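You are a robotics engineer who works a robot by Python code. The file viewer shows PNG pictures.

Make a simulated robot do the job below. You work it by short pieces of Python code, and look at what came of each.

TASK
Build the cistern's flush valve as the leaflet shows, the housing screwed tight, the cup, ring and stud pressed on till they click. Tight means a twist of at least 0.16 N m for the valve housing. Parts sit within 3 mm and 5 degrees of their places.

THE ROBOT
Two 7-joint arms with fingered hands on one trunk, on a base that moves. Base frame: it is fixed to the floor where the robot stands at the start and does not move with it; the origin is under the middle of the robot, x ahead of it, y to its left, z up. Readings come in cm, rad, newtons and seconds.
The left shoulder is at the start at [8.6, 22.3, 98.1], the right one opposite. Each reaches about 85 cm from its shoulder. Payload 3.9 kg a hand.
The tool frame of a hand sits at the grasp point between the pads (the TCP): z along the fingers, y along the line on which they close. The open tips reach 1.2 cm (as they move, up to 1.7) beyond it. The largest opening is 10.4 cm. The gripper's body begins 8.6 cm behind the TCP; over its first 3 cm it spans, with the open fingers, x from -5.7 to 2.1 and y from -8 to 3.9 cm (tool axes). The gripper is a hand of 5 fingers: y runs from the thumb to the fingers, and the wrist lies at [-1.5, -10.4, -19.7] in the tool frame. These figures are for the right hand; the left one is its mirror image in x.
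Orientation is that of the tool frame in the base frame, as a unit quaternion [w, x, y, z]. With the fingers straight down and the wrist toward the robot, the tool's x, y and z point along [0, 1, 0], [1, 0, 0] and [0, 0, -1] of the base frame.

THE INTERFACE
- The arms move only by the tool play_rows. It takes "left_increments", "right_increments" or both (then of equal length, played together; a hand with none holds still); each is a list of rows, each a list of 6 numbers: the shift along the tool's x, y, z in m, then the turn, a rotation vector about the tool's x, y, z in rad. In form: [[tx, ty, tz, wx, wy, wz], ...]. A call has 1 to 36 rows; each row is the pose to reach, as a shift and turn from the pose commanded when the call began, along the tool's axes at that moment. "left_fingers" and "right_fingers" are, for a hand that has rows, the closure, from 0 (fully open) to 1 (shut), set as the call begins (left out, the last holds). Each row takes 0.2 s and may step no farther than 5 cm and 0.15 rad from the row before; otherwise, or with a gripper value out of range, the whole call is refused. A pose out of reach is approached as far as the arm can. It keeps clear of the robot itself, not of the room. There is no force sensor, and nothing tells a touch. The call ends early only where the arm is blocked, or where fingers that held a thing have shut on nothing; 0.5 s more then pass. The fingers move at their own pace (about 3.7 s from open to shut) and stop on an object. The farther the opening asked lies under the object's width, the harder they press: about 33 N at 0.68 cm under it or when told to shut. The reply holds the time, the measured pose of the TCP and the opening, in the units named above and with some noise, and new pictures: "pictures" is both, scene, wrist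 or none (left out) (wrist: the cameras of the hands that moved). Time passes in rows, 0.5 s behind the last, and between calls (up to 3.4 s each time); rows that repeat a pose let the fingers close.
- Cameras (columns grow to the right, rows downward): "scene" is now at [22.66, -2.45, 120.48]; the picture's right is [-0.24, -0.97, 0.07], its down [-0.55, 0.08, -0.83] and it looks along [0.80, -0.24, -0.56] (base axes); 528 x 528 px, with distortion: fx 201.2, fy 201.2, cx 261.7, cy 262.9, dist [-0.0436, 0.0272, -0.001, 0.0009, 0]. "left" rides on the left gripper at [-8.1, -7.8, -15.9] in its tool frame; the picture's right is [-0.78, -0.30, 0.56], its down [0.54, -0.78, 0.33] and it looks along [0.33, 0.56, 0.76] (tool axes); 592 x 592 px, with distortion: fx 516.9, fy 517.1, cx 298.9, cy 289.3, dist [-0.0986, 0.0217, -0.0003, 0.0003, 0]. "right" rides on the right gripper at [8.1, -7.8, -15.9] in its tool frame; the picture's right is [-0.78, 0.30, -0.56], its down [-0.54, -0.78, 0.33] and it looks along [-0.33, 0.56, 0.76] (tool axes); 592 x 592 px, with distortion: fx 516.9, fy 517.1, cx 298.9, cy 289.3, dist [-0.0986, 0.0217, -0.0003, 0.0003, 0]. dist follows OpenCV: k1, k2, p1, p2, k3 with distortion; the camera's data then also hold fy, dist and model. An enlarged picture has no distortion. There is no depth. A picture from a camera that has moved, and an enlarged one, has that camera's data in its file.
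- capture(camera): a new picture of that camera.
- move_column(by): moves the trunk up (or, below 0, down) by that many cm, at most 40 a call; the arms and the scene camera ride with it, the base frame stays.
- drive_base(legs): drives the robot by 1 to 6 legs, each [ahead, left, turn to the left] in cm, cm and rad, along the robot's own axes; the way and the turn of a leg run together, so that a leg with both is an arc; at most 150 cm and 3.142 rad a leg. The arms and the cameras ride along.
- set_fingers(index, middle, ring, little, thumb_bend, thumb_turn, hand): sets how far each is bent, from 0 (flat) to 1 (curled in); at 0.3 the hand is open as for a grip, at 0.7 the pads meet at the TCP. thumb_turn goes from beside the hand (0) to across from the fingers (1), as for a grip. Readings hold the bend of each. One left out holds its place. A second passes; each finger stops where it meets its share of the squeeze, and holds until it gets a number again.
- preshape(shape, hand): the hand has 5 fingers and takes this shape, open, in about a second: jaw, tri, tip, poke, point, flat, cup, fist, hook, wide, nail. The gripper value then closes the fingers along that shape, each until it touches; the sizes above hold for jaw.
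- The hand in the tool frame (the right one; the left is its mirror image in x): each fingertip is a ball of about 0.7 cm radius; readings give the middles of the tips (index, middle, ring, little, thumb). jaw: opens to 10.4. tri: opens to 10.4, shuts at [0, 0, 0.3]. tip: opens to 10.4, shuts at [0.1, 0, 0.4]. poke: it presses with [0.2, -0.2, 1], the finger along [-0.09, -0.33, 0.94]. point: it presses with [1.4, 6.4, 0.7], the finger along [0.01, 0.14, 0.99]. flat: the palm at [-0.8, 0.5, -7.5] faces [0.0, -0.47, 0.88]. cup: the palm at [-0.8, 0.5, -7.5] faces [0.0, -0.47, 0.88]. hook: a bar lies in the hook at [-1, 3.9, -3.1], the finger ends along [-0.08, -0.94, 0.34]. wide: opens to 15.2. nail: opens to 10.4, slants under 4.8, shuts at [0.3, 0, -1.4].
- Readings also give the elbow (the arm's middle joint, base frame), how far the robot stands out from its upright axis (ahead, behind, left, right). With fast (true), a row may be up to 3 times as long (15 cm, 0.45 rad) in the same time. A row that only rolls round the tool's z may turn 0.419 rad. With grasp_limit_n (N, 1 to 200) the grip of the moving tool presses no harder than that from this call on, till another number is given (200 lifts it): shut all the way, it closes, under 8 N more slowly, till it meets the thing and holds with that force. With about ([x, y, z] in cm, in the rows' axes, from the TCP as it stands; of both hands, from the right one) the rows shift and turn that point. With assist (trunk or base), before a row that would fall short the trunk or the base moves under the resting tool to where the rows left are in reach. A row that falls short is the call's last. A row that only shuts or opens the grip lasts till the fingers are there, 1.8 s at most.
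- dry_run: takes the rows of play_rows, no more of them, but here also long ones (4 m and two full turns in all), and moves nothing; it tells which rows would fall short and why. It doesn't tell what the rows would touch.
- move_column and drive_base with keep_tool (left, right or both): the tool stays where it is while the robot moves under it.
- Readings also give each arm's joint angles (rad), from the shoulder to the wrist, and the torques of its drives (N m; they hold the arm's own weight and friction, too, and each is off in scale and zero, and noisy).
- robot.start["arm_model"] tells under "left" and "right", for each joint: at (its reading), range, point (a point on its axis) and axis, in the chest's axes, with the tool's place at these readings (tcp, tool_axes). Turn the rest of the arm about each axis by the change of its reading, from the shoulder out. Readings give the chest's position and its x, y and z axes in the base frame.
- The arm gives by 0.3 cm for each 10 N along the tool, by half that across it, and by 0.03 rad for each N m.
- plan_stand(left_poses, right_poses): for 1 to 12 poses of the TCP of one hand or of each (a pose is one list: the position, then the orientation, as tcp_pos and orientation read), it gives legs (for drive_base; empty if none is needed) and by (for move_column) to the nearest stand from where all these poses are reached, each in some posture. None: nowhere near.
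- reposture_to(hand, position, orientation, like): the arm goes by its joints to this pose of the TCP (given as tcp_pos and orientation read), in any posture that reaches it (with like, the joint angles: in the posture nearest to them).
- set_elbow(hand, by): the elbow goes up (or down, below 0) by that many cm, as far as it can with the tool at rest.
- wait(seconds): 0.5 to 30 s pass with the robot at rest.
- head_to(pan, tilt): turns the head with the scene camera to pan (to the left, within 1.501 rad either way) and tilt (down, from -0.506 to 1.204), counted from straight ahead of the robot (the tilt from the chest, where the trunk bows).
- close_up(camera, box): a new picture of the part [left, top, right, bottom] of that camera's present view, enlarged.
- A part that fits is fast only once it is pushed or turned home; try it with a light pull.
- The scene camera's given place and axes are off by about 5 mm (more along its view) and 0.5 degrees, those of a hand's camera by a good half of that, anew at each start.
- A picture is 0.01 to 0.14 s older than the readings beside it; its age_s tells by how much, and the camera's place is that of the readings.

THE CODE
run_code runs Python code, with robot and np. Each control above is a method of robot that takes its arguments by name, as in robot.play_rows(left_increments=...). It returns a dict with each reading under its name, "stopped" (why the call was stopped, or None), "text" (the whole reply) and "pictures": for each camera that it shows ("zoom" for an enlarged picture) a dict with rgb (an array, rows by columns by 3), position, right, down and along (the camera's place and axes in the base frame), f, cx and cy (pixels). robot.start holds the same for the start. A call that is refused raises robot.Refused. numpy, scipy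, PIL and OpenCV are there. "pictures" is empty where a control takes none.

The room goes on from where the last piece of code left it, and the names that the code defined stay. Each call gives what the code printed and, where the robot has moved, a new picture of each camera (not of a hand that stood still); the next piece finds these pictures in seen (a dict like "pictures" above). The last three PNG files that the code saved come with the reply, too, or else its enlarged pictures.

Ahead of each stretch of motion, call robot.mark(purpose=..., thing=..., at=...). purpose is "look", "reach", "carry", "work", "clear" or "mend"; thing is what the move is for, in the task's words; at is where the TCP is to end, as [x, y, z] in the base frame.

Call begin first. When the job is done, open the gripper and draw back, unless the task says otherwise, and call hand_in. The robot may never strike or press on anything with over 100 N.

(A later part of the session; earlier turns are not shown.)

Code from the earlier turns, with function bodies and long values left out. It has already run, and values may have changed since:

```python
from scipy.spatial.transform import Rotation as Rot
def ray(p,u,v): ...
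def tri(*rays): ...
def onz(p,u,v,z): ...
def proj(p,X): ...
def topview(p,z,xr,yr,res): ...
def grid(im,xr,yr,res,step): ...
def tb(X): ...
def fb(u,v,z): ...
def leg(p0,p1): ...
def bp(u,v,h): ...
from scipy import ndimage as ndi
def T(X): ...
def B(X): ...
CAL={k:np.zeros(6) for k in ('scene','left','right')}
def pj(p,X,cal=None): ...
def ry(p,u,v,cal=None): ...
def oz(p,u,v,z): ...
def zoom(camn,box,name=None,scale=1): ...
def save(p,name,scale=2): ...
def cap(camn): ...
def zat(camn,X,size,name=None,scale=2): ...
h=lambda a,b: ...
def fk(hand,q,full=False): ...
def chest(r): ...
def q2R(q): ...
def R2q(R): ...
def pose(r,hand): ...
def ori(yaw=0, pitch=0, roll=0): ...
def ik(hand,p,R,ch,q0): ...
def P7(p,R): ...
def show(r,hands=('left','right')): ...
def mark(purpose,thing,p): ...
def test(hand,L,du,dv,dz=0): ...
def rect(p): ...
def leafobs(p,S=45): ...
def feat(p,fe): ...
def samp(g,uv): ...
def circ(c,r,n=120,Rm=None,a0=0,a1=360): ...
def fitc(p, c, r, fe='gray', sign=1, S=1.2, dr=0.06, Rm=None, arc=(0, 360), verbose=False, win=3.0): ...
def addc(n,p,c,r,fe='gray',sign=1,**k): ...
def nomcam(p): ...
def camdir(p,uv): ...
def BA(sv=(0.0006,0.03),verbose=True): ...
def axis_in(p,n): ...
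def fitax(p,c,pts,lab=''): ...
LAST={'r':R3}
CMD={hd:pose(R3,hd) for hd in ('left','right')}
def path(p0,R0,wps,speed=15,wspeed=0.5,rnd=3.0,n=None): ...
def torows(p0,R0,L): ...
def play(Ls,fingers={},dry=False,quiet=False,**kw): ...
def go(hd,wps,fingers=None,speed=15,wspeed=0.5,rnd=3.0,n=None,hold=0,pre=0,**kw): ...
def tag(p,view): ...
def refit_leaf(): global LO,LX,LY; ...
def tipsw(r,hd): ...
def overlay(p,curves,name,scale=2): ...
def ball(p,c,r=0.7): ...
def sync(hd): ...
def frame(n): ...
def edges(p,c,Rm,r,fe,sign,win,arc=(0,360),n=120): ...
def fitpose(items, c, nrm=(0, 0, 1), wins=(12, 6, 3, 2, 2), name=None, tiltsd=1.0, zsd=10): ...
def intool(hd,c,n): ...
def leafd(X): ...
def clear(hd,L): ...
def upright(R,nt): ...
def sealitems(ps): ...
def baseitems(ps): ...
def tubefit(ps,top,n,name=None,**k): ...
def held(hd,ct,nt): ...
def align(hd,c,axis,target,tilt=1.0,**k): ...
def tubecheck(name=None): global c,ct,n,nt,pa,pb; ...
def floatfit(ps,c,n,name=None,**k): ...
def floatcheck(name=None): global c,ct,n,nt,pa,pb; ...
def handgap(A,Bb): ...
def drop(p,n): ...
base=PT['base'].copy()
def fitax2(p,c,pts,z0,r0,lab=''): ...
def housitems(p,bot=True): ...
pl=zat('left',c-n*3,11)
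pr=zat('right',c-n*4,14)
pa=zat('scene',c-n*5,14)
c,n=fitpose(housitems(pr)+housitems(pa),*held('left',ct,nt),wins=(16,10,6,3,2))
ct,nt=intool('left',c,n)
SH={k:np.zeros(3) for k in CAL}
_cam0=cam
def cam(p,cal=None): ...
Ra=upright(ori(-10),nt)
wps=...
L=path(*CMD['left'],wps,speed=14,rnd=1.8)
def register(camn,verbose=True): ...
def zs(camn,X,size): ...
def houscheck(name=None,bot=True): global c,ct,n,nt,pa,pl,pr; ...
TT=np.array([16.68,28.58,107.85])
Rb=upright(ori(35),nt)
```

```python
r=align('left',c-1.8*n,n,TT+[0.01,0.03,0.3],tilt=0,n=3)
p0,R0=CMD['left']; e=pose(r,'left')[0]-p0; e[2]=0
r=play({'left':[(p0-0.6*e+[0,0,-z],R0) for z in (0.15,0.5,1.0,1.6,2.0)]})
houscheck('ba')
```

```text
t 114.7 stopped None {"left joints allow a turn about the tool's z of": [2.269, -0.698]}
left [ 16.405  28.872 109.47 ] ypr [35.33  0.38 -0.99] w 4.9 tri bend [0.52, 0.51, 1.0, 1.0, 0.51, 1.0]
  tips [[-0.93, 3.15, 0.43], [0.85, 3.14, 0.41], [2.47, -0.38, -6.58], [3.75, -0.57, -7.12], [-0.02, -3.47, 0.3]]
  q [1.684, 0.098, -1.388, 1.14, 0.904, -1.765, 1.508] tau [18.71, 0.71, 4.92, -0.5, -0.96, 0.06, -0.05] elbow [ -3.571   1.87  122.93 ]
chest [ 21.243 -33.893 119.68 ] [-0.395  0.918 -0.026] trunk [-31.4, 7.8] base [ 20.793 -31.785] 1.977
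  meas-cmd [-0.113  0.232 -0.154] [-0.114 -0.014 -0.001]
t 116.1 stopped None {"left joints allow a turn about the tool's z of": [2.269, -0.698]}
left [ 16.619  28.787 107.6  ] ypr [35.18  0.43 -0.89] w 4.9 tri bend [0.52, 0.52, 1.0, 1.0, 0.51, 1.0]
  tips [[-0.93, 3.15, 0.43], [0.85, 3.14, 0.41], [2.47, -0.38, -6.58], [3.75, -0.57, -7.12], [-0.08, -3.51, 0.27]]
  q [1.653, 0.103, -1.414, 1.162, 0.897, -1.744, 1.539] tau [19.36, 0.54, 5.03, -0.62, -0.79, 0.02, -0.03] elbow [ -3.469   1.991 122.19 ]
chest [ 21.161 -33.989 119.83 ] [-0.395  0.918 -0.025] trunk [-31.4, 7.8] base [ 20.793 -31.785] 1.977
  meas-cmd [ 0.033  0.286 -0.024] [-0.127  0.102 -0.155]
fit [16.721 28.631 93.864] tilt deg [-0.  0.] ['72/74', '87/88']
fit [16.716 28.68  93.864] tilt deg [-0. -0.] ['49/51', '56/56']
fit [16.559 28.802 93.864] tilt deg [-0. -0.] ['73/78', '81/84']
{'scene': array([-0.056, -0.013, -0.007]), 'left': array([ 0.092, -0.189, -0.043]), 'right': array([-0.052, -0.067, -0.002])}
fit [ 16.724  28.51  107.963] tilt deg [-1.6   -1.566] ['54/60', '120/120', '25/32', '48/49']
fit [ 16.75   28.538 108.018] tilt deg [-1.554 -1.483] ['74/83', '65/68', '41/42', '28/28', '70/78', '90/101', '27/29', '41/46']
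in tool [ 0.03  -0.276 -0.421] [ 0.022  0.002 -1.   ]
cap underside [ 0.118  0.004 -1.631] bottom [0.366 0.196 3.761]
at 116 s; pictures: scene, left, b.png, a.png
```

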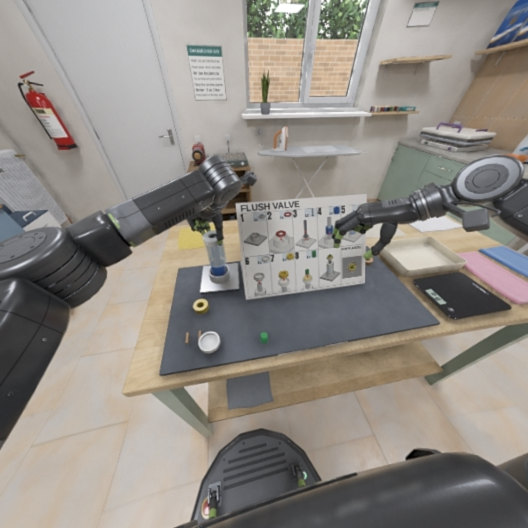

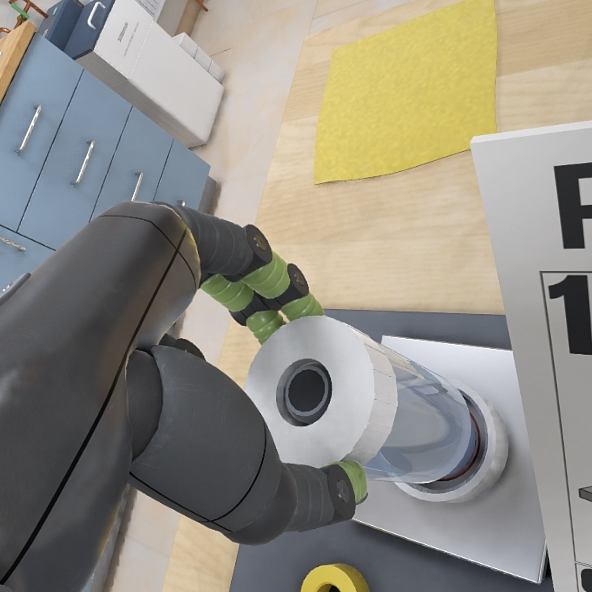

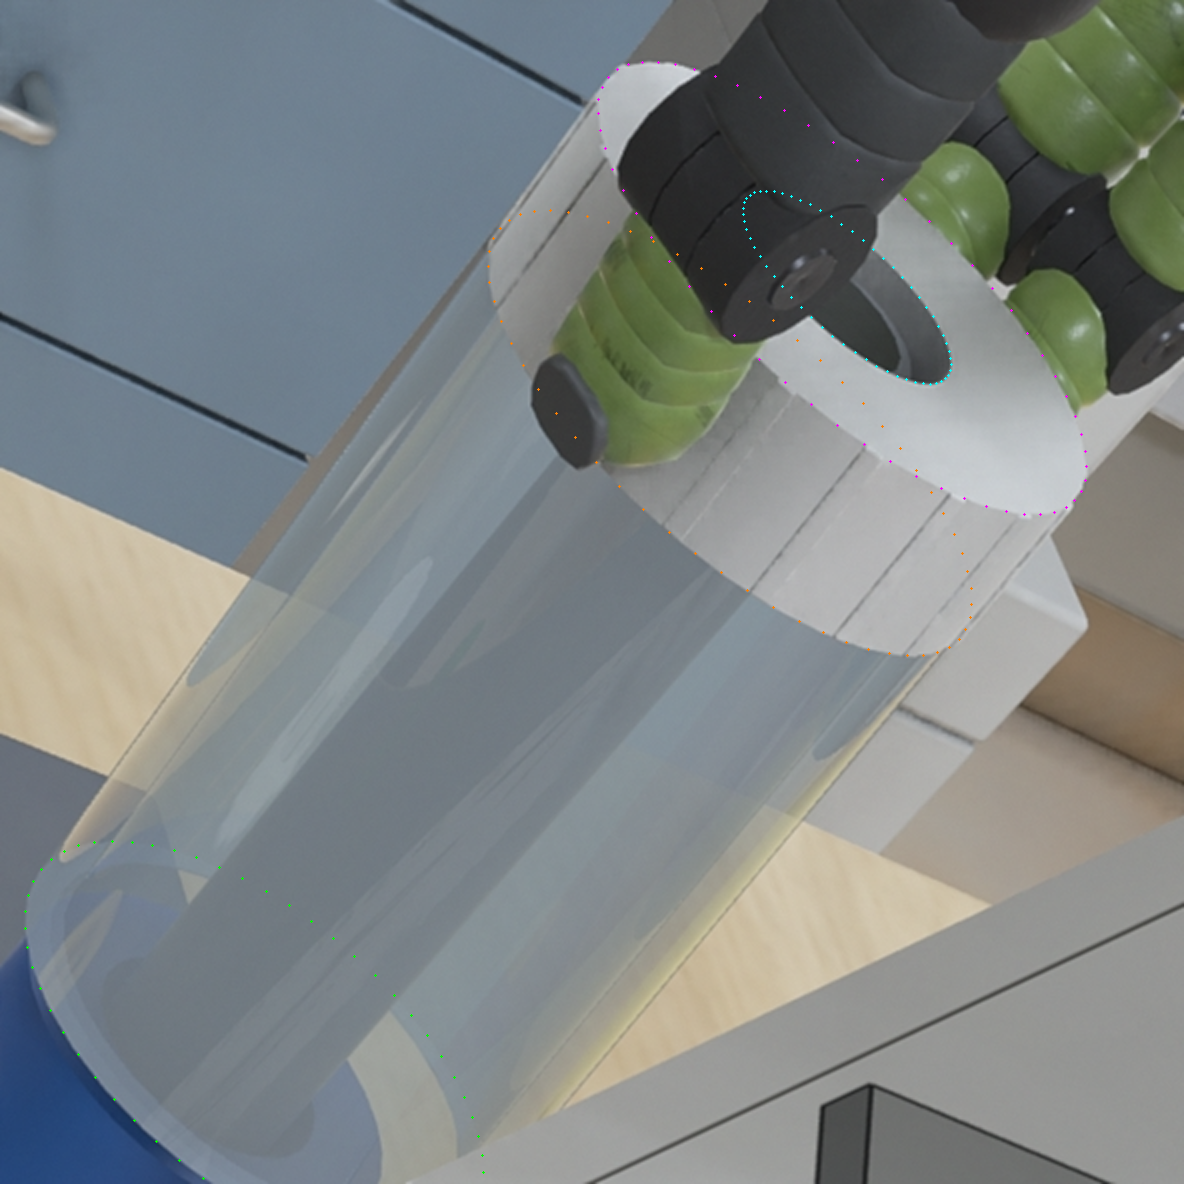

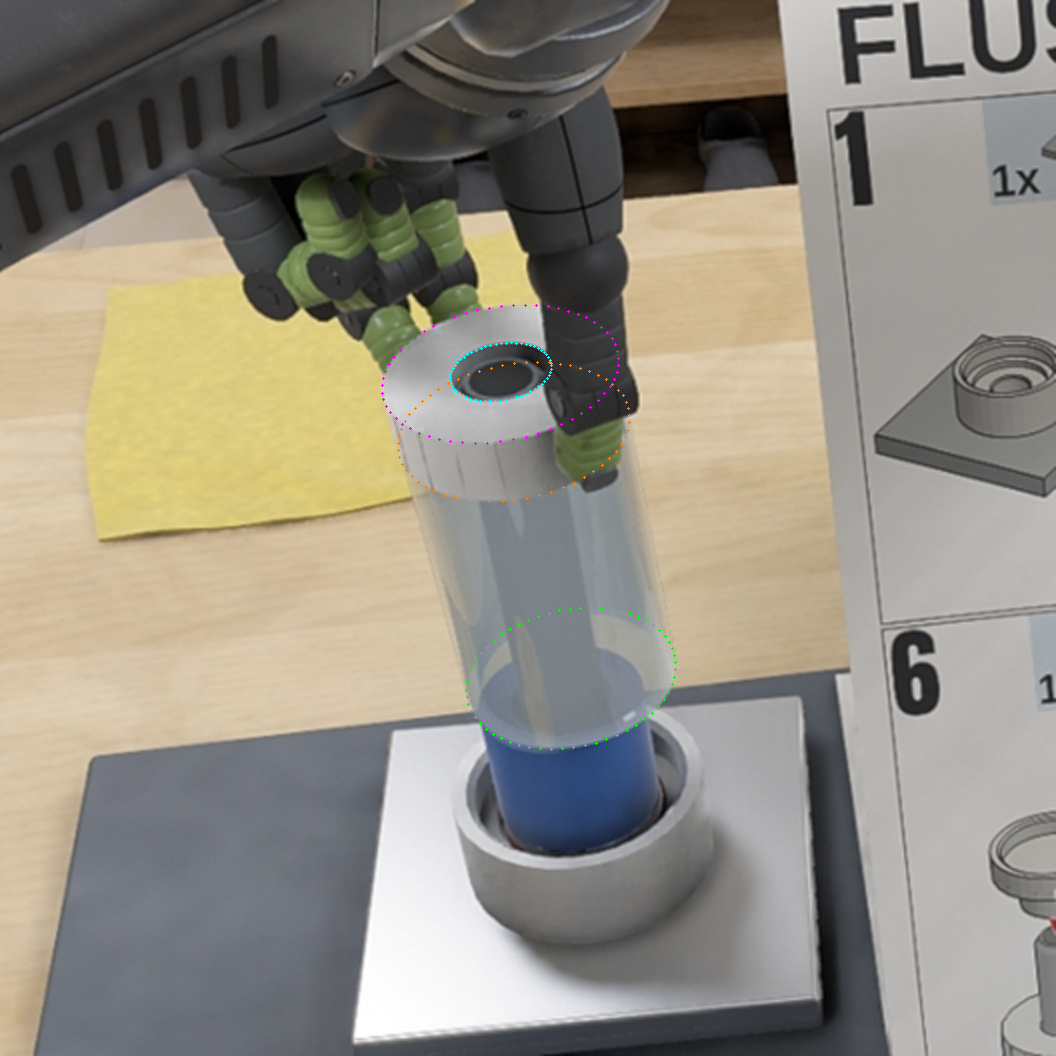

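```python
r=align('left',c-1*n,n,[16.68,28.6,c[2]-1-0.25],n=3)
houscheck()
```

```text
t 116.9 stopped None {"left joints allow a turn about the tool's z of": [2.269, -0.698]}
left [ 16.565  28.518 107.25 ] ypr [35.43 -0.01  1.18] w 4.9 tri bend [0.52, 0.52, 1.0, 1.0, 0.51, 1.0]
  tips [[-0.79, 3.09, 0.4], [0.85, 3.14, 0.41], [2.47, -0.38, -6.58], [3.75, -0.57, -7.12], [0.0, -3.46, 0.23]]
  q [1.655, 0.084, -1.421, 1.127, 0.904, -1.758, 1.511] tau [19.52, 0.59, 4.7, -0.81, -0.73, -0.14, -0.03] elbow [ -2.912   2.145 122.14 ]
chest [ 21.178 -33.974 119.83 ] [-0.395  0.918 -0.025] trunk [-31.4, 7.8] base [ 20.793 -31.785] 1.977
  meas-cmd [ 0.027 -0.321 -0.097] [-0.068 -0.118  0.263]
fit [16.714 28.644 93.864] tilt deg [-0.  0.] ['72/75', '86/86']
fit [16.677 28.686 93.864] tilt deg [-0.  0.] ['49/56', '50/51']
fit [16.579 28.657 93.864] tilt deg [0. 0.] ['79/83', '85/86']
{'scene': array([-0.05 , -0.018, -0.014]), 'left': array([ 0.075, -0.045, -0.031]), 'right': array([-0.032, -0.059, -0.017])}
fit [ 16.682  28.518 107.694] tilt deg [ 0.283 -0.125] ['52/61', '120/120', '26/30', '48/49']
fit [ 16.656  28.52  107.682] tilt deg [ 0.221 -0.115] ['75/91', '66/74', '36/37', '31/31', '67/73', '104/104', '31/33', '47/49']
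in tool [-0.067 -0.051 -0.434] [ 0.019 -0.004 -1.   ]
cap underside [-0.03  -0.057 -1.968] bottom [-0.05  -0.07   3.418]
at 117 s; pictures: scene, left, 300_zoom.png, 302_zoom.png, 304_zoom.png
```

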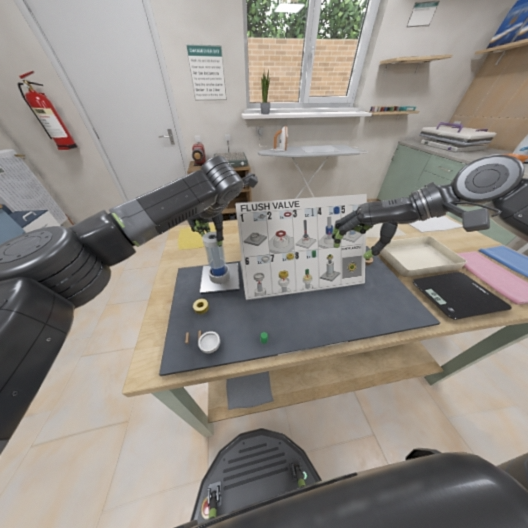

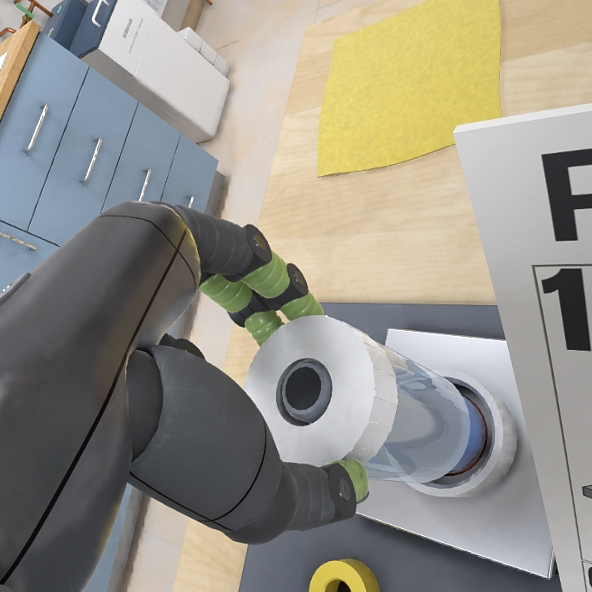

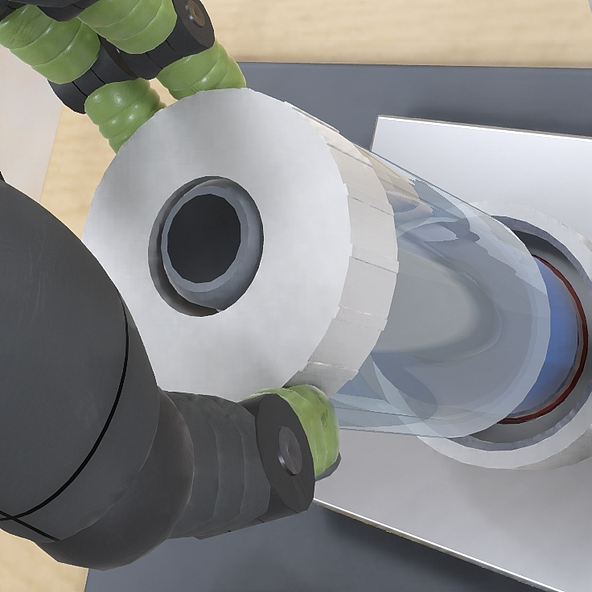

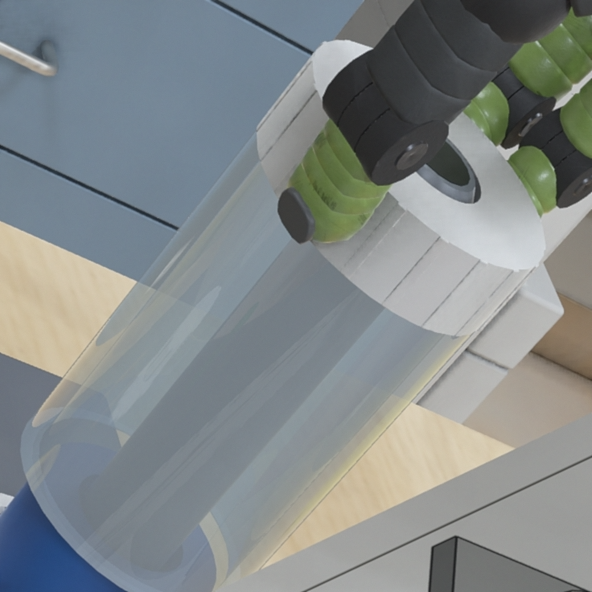

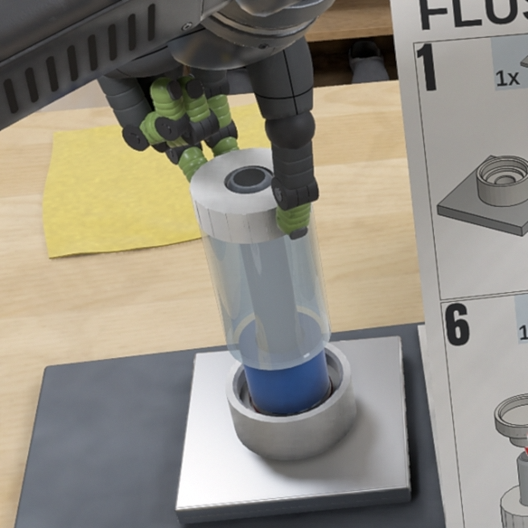

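```python
p0,R0=CMD['left']
r=play({'left':[(p0+[0.02,0,-z],R0) for z in (0.2,0.55,1.0,1.7,2.5,3.1,3.45,3.7)]})
houscheck('ba',bot=False)
```

```text
t 119.1 stopped None {"left joints allow a turn about the tool's z of": [2.269, -0.698]}
left [ 16.537  28.69  103.67 ] ypr [35.43 -0.01  1.18] w 4.9 tri bend [0.52, 0.52, 1.0, 1.0, 0.51, 1.0]
  tips [[-0.79, 3.09, 0.4], [0.85, 3.14, 0.41], [2.47, -0.38, -6.58], [3.75, -0.57, -7.12], [0.13, -3.45, 0.3]]
  q [1.592, 0.093, -1.44, 1.147, 0.864, -1.721, 1.545] tau [18.47, 1.75, 4.68, -0.58, -0.85, -0.16, 0.06] elbow [ -3.398   2.275 120.21 ]
chest [ 21.178 -33.974 119.83 ] [-0.395  0.918 -0.025] trunk [-31.4, 7.8] base [ 20.793 -31.785] 1.977
  meas-cmd [-0.021 -0.148  0.023] [-0.068 -0.118  0.263]
fit [16.72  28.614 93.864] tilt deg [-0. -0.] ['63/67', '86/87']
fit [16.698 28.685 93.864] tilt deg [-0.  0.] ['47/47', '41/44']
fit [16.733 28.658 93.864] tilt deg [ 0. -0.] ['47/59', '52/73']
{'scene': array([-0.053, -0.005,  0.002]), 'left': array([-0.057, -0.049,  0.023]), 'right': array([-0.044, -0.065, -0.009])}
fit [ 16.544  28.561 103.878] tilt deg [0.115 0.089] ['50/58', '71/75', '30/38']
fit [ 16.611  28.592 104.048] tilt deg [0.235 0.272] ['59/71', '37/41', '28/29', '54/64', '62/67', '27/27']
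in tool [ 0.005 -0.123 -0.378] [ 0.014  0.001 -1.   ]
cap underside [-0.077  0.004 -5.602] bottom [-0.098 -0.068 -0.217]
at 119 s; pictures: scene, left, b.png, a.png
```

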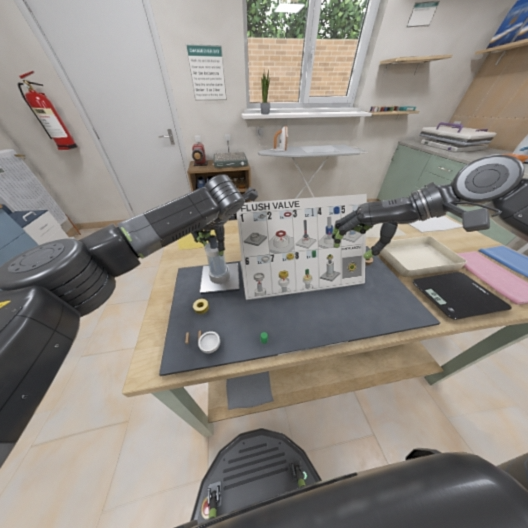

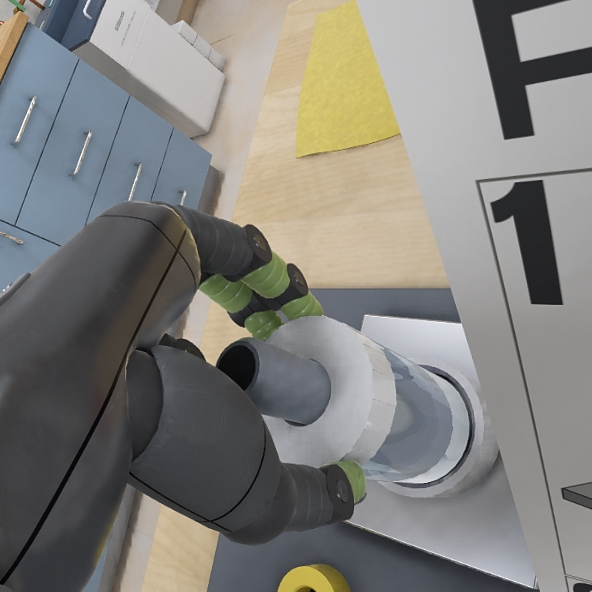

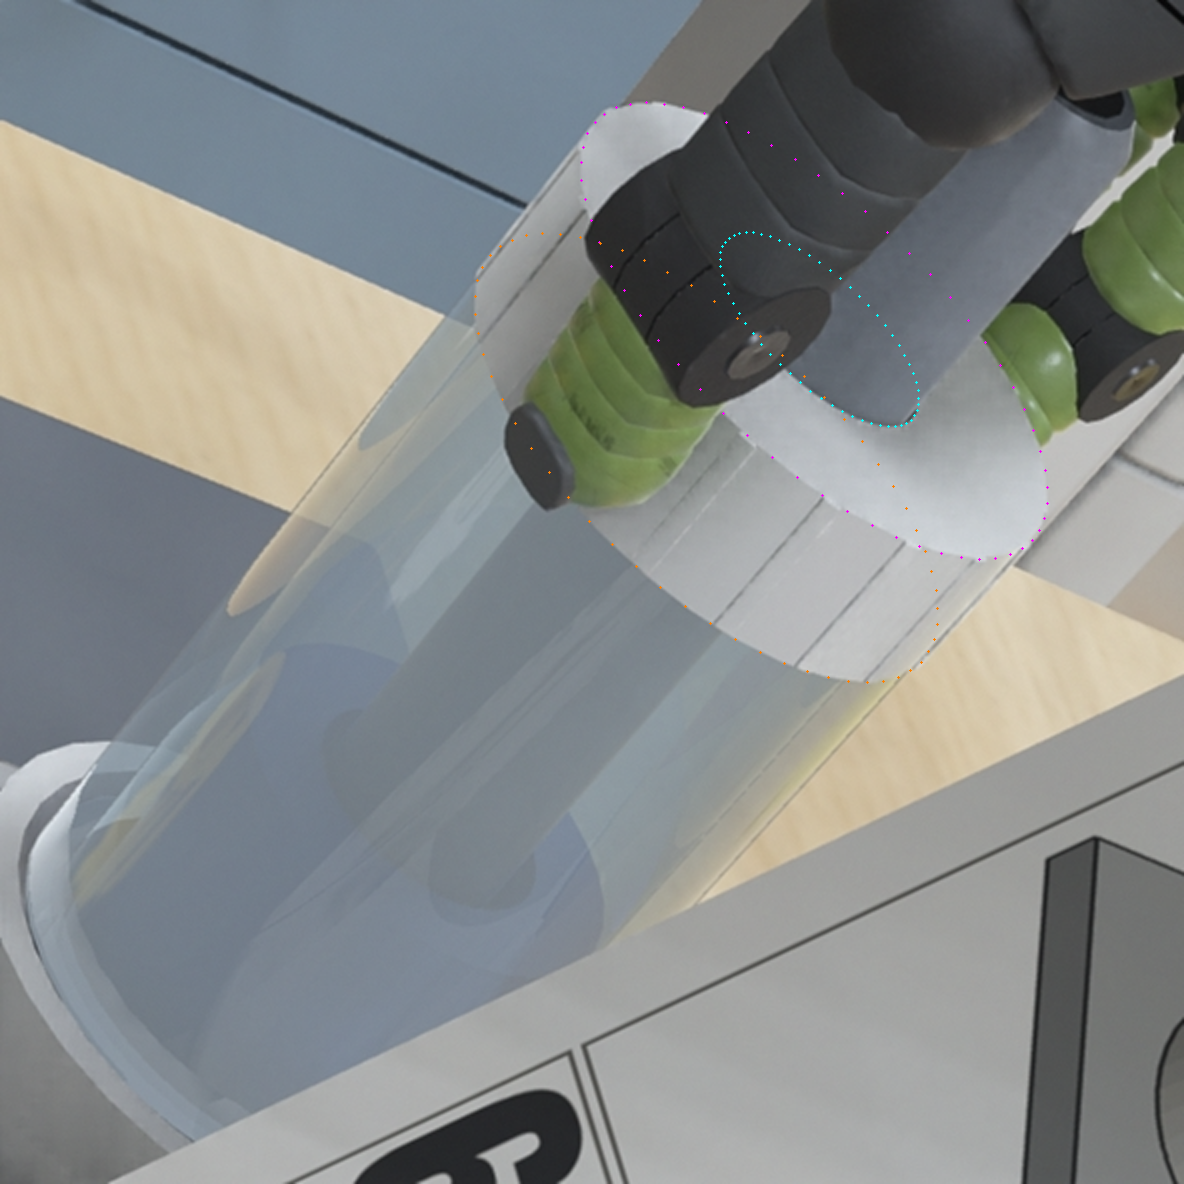

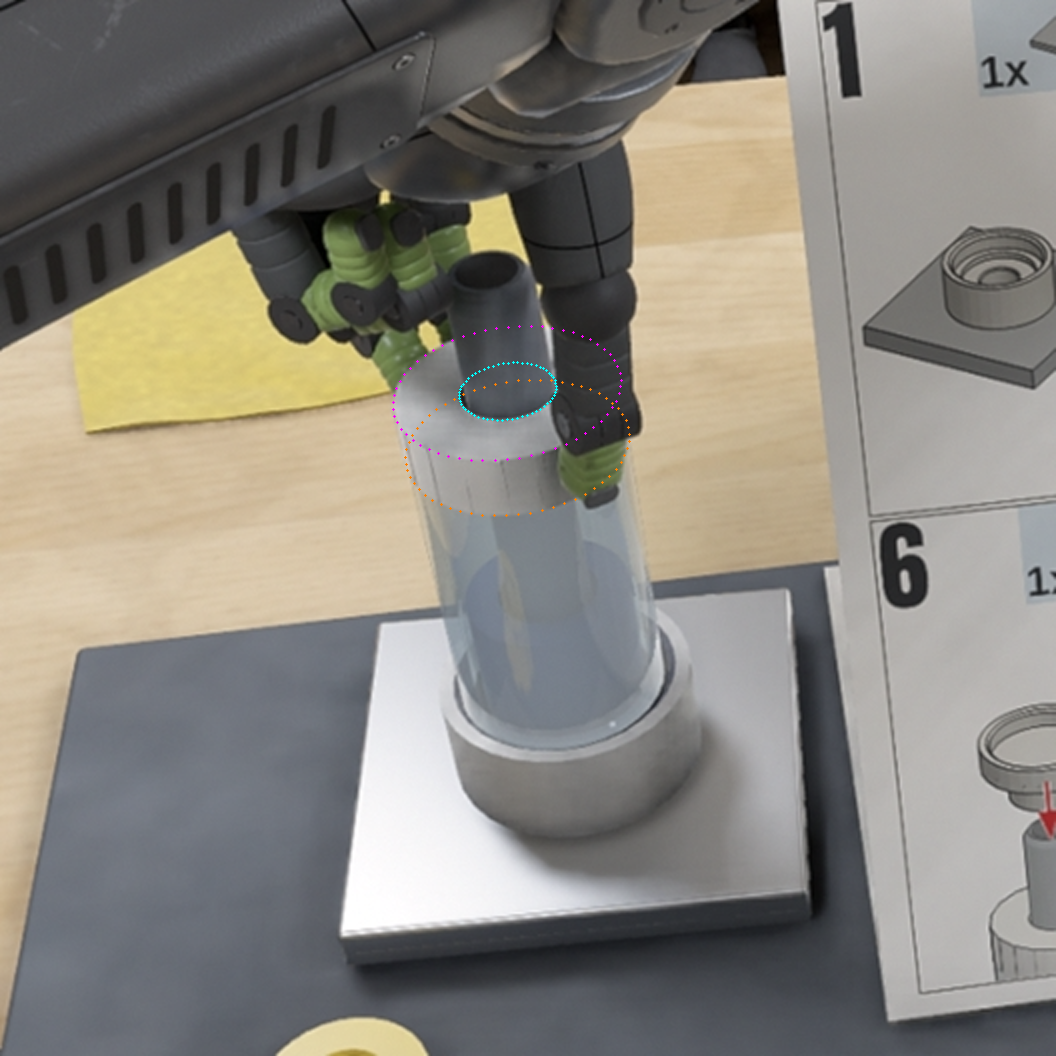

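```python
p0,R0=CMD['left']
r=play({'left':[(p0+[0.05,0,-z],R0) for z in (0.2,0.4,0.5)]})
houscheck('ba',bot=False)
```

```text
t 120.1 stopped None {"left joints allow a turn about the tool's z of": [2.269, -0.698]}
left [ 16.578  28.631 103.13 ] ypr [35.43 -0.01  1.18] w 4.91 tri bend [0.51, 0.51, 1.0, 1.0, 0.52, 1.0]
  tips [[-0.86, 3.12, 0.38], [0.85, 3.14, 0.41], [2.47, -0.38, -6.58], [3.75, -0.57, -7.12], [-0.03, -3.46, 0.26]]
  q [1.583, 0.093, -1.442, 1.15, 0.857, -1.717, 1.55] tau [17.65, 1.45, 4.64, -0.01, -0.56, -0.25, -0.11] elbow [ -3.19    1.879 119.68 ]
chest [ 21.321 -34.021 119.93 ] [-0.395  0.918 -0.025] trunk [-31.4, 7.8] base [ 20.793 -31.785] 1.977
  meas-cmd [-0.03  -0.207 -0.017] [-0.068 -0.118  0.263]
fit [16.718 28.611 93.864] tilt deg [-0. -0.] ['63/66', '83/85']
fit [16.676 28.684 93.864] tilt deg [-0.  0.] ['48/49', '46/48']
fit [16.821 28.722 93.864] tilt deg [-0. -0.] ['47/60', '61/76']
{'scene': array([-0.052, -0.003,  0.003]), 'left': array([-0.131, -0.113,  0.054]), 'right': array([-0.031, -0.057, -0.017])}
fit [ 16.596  28.612 103.508] tilt deg [-0.247  0.109] ['56/67', '72/75', '31/39']
fit [ 16.631  28.636 103.594] tilt deg [-0.01  0.13] ['63/76', '45/50', '23/24', '44/51', '61/68', '24/28']
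in tool [-0.037 -0.026 -0.465] [ 0.019  0.002 -1.   ]
cap underside [-0.049  0.052 -6.056] bottom [-0.033  0.002 -0.671]
at 120 s; pictures: scene, left, b.png, a.png
```

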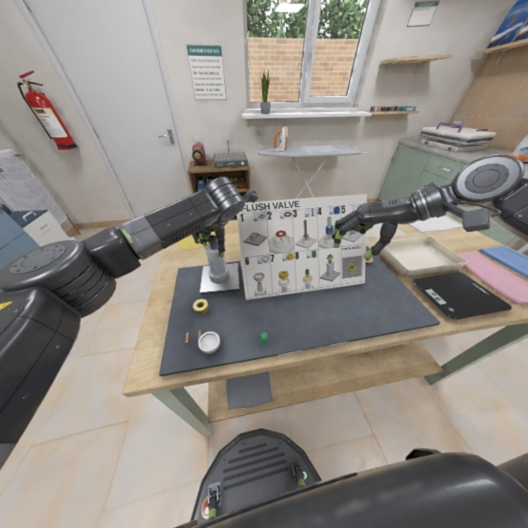

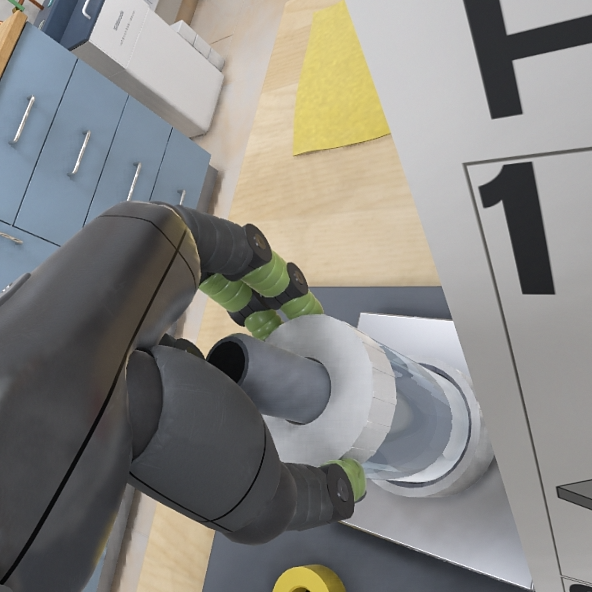

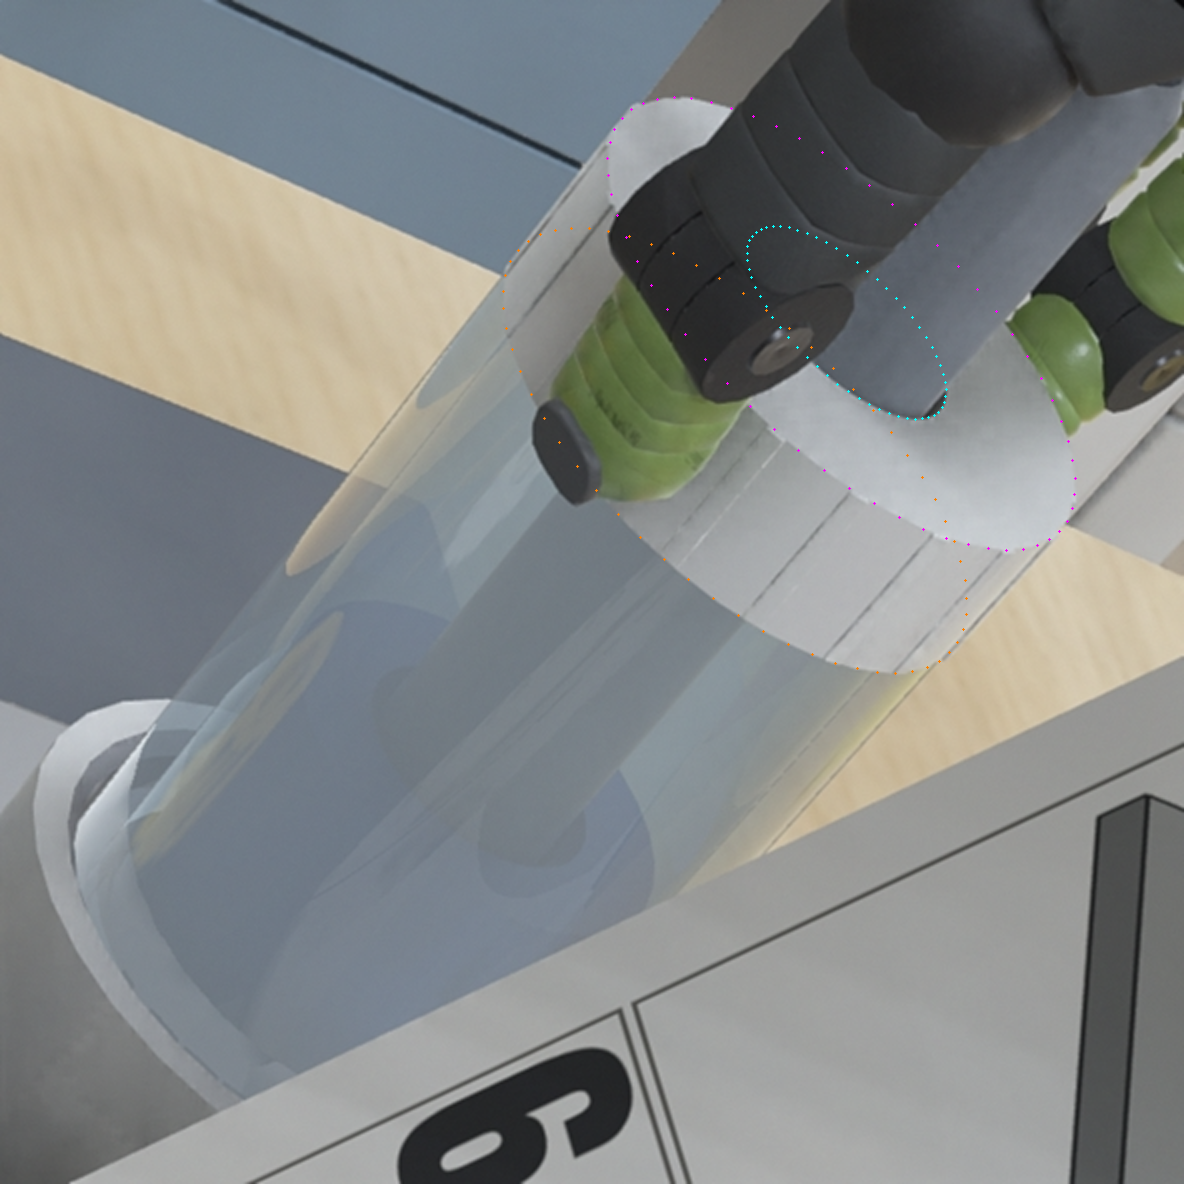

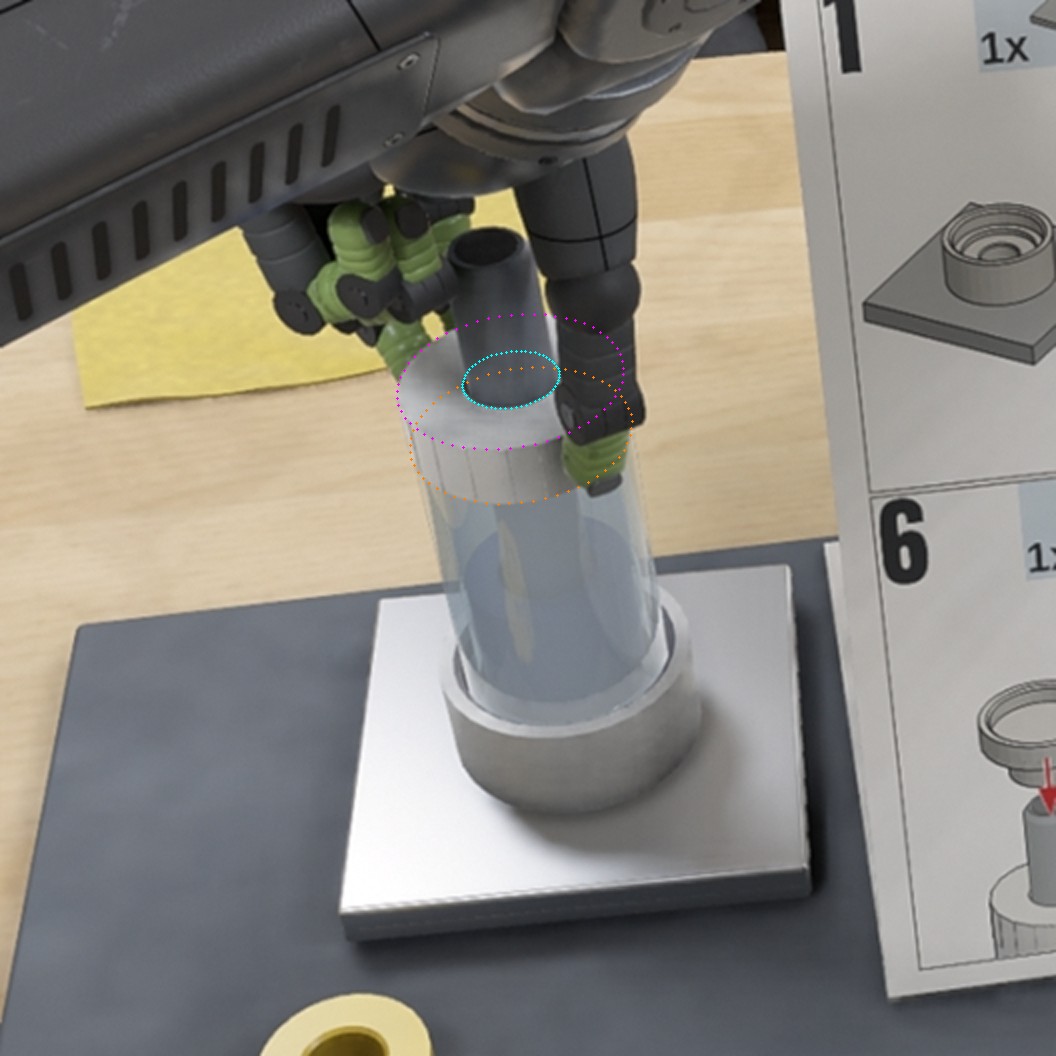

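```python
def ribphase(p,c):
    d=cam(p)[0]-c; a0=np.degrees(np.arctan2(d[1],d[0])); a=np.arange(a0-65,a0+65,0.25)
    im=p['rgb'].astype('f4'); rows=[];ok=np.ones(len(a),bool)
    for dz in np.arange(-1.6,-0.15,0.05):
        uv=pj(p,c+np.stack([2.93*np.cos(np.radians(a)),2.93*np.sin(np.radians(a)),dz+0*a],1))
        g=samp(im[...,1],uv); ok&=(g-samp(im[...,2],uv)<18)&(g>70); rows.append(g)
    s=np.mean(rows,0); hp=np.abs(s-ndi.gaussian_filter1d(s,3)); ok=ndi.binary_erosion(ok,iterations=8)
    hp=np.clip(hp,0,4); z=((hp-hp[ok].mean())*ok*np.exp(1j*np.radians(a)*18)).sum()
    return round(np.degrees(np.angle(z))/18%20,1),round(abs(z)/ok.sum(),2)
AX=np.array([16.655,28.62])
def screwcheck(name=None):
    global c,n,pa,pr,pl
    import io,contextlib
    with contextlib.redirect_stdout(io.StringIO()):
        for k in ('scene','right'): register(k)
        pr=zs('right',c-[0,0,1],8); pa=zs('scene',base+[0,0,5],14); pl=zat('left',c-[0,0,1],8)
        cl,_=fitpose(housitems(pl,False),c,wins=(24,16,10,6,3,2),zsd=0.003,tiltsd=1e-3)
    c,n=fitpose(housitems(pr,False)+housitems(pa,False),c,wins=(12,6,3,2),name=name)
    R=pose(LAST['r'],'left')[1]; yaw=np.degrees(np.arctan2(-R[0,1],R[1,1]))
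    ph=[ribphase(pr,c),ribphase(pl,cl),ribphase(pa,c)]
    print('depth %.3f'%(c[2]-10.4-base[2]),'yaw %.1f'%yaw,'ribs',[(float(a),float(b)) for a,b in ph],'rel',[round(float((x[0]-yaw)%20),1) for x in ph])
    # front edge of the plate
    g=ndi.gaussian_filter(feat(pa,'gray'),0.8); us=np.arange(-5.5,5.6,0.5); vs=np.arange(-8.5,-5,0.02); e=[]
    for u in us:
        s=samp(g,pj(pa,np.stack([base[0]+u+0*vs,base[1]+vs,90.7+0*vs],1))); e.append(vs[np.gradient(s).argmax()])
    k=np.polyfit(us,e,1); print('plate angle %.2f edge %.2f'%(np.degrees(k[0]),k[1]))
def turn(deg,dz=0,fingers=None,n=None,pre=0,dxy=(0,0),**k):
    p0,R0=CMD['left']; n=n or int(np.ceil(abs(deg)/6.5))+1
    v=np.minimum(1,np.minimum(np.arange(n)+.6,n-.4-np.arange(n))/1.5); s=np.cumsum(v)/v.sum()
    L=[(p0,R0)]*pre
    for t in s:
        Q=Rot.from_euler('z',deg*t,degrees=True).as_matrix(); L.append((p0+R0@PIV-Q@R0@PIV+np.r_[dxy,dz]*t,Q@R0))
    return play({'left':L},{'left':fingers},**k)
PIV=np.array([-0.03,-0.07,-0.4])
screwcheck()
mark('work','screw the valve housing tight',np.r_[AX,102.8])
r=turn(-30,-0.17,grasp_limit_n=8); screwcheck('ba')
```

```text
fit [ 16.629  28.634 103.593] tilt deg [-0.074  0.164] ['61/72', '42/45', '23/25', '45/54', '60/66', '25/28']
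depth -0.671 yaw 35.4 ribs [(4.0, 0.55), (4.2, 0.43), (7.2, 0.19)] rel [8.6, 8.8, 11.8]
plate angle -2.75 edge -6.48
t 121.7 stopped None {"left joints allow a turn about the tool's z of": [1.745, -1.222]}
left [ 16.528  28.748 103.14 ] ypr [ 5.27 -0.15  1.33] w 5.06 tri bend [0.52, 0.52, 1.0, 1.0, 0.49, 1.0]
  tips [[-0.86, 3.12, 0.38], [0.87, 3.14, 0.27], [2.47, -0.38, -6.58], [3.75, -0.57, -7.12], [0.0, -3.5, 0.33]]
  q [1.571, 0.258, -1.429, 1.33, 0.925, -1.431, 1.129] tau [16.74, 1.0, 4.64, -1.1, -0.29, 0.14, -0.06] elbow [ -8.611   1.387 119.29 ]
chest [ 21.257 -34.017 119.91 ] [-0.395  0.918 -0.025] trunk [-31.4, 7.8] base [ 20.789 -31.794] 1.977
  meas-cmd [-0.107 -0.122  0.163] [-0.273  0.072  0.106]
fit [ 16.652  28.615 103.579] tilt deg [-0.005  0.205] ['36/42', '77/77', '29/29', '40/44', '55/70', '27/29']
depth -0.685 yaw 5.3 ribs [(13.7, 0.38), (13.8, 0.48), (14.4, 0.25)] rel [8.4, 8.5, 9.1]
plate angle -2.73 edge -6.49
at 122 s; pictures: scene, left, b.png, a.png
```

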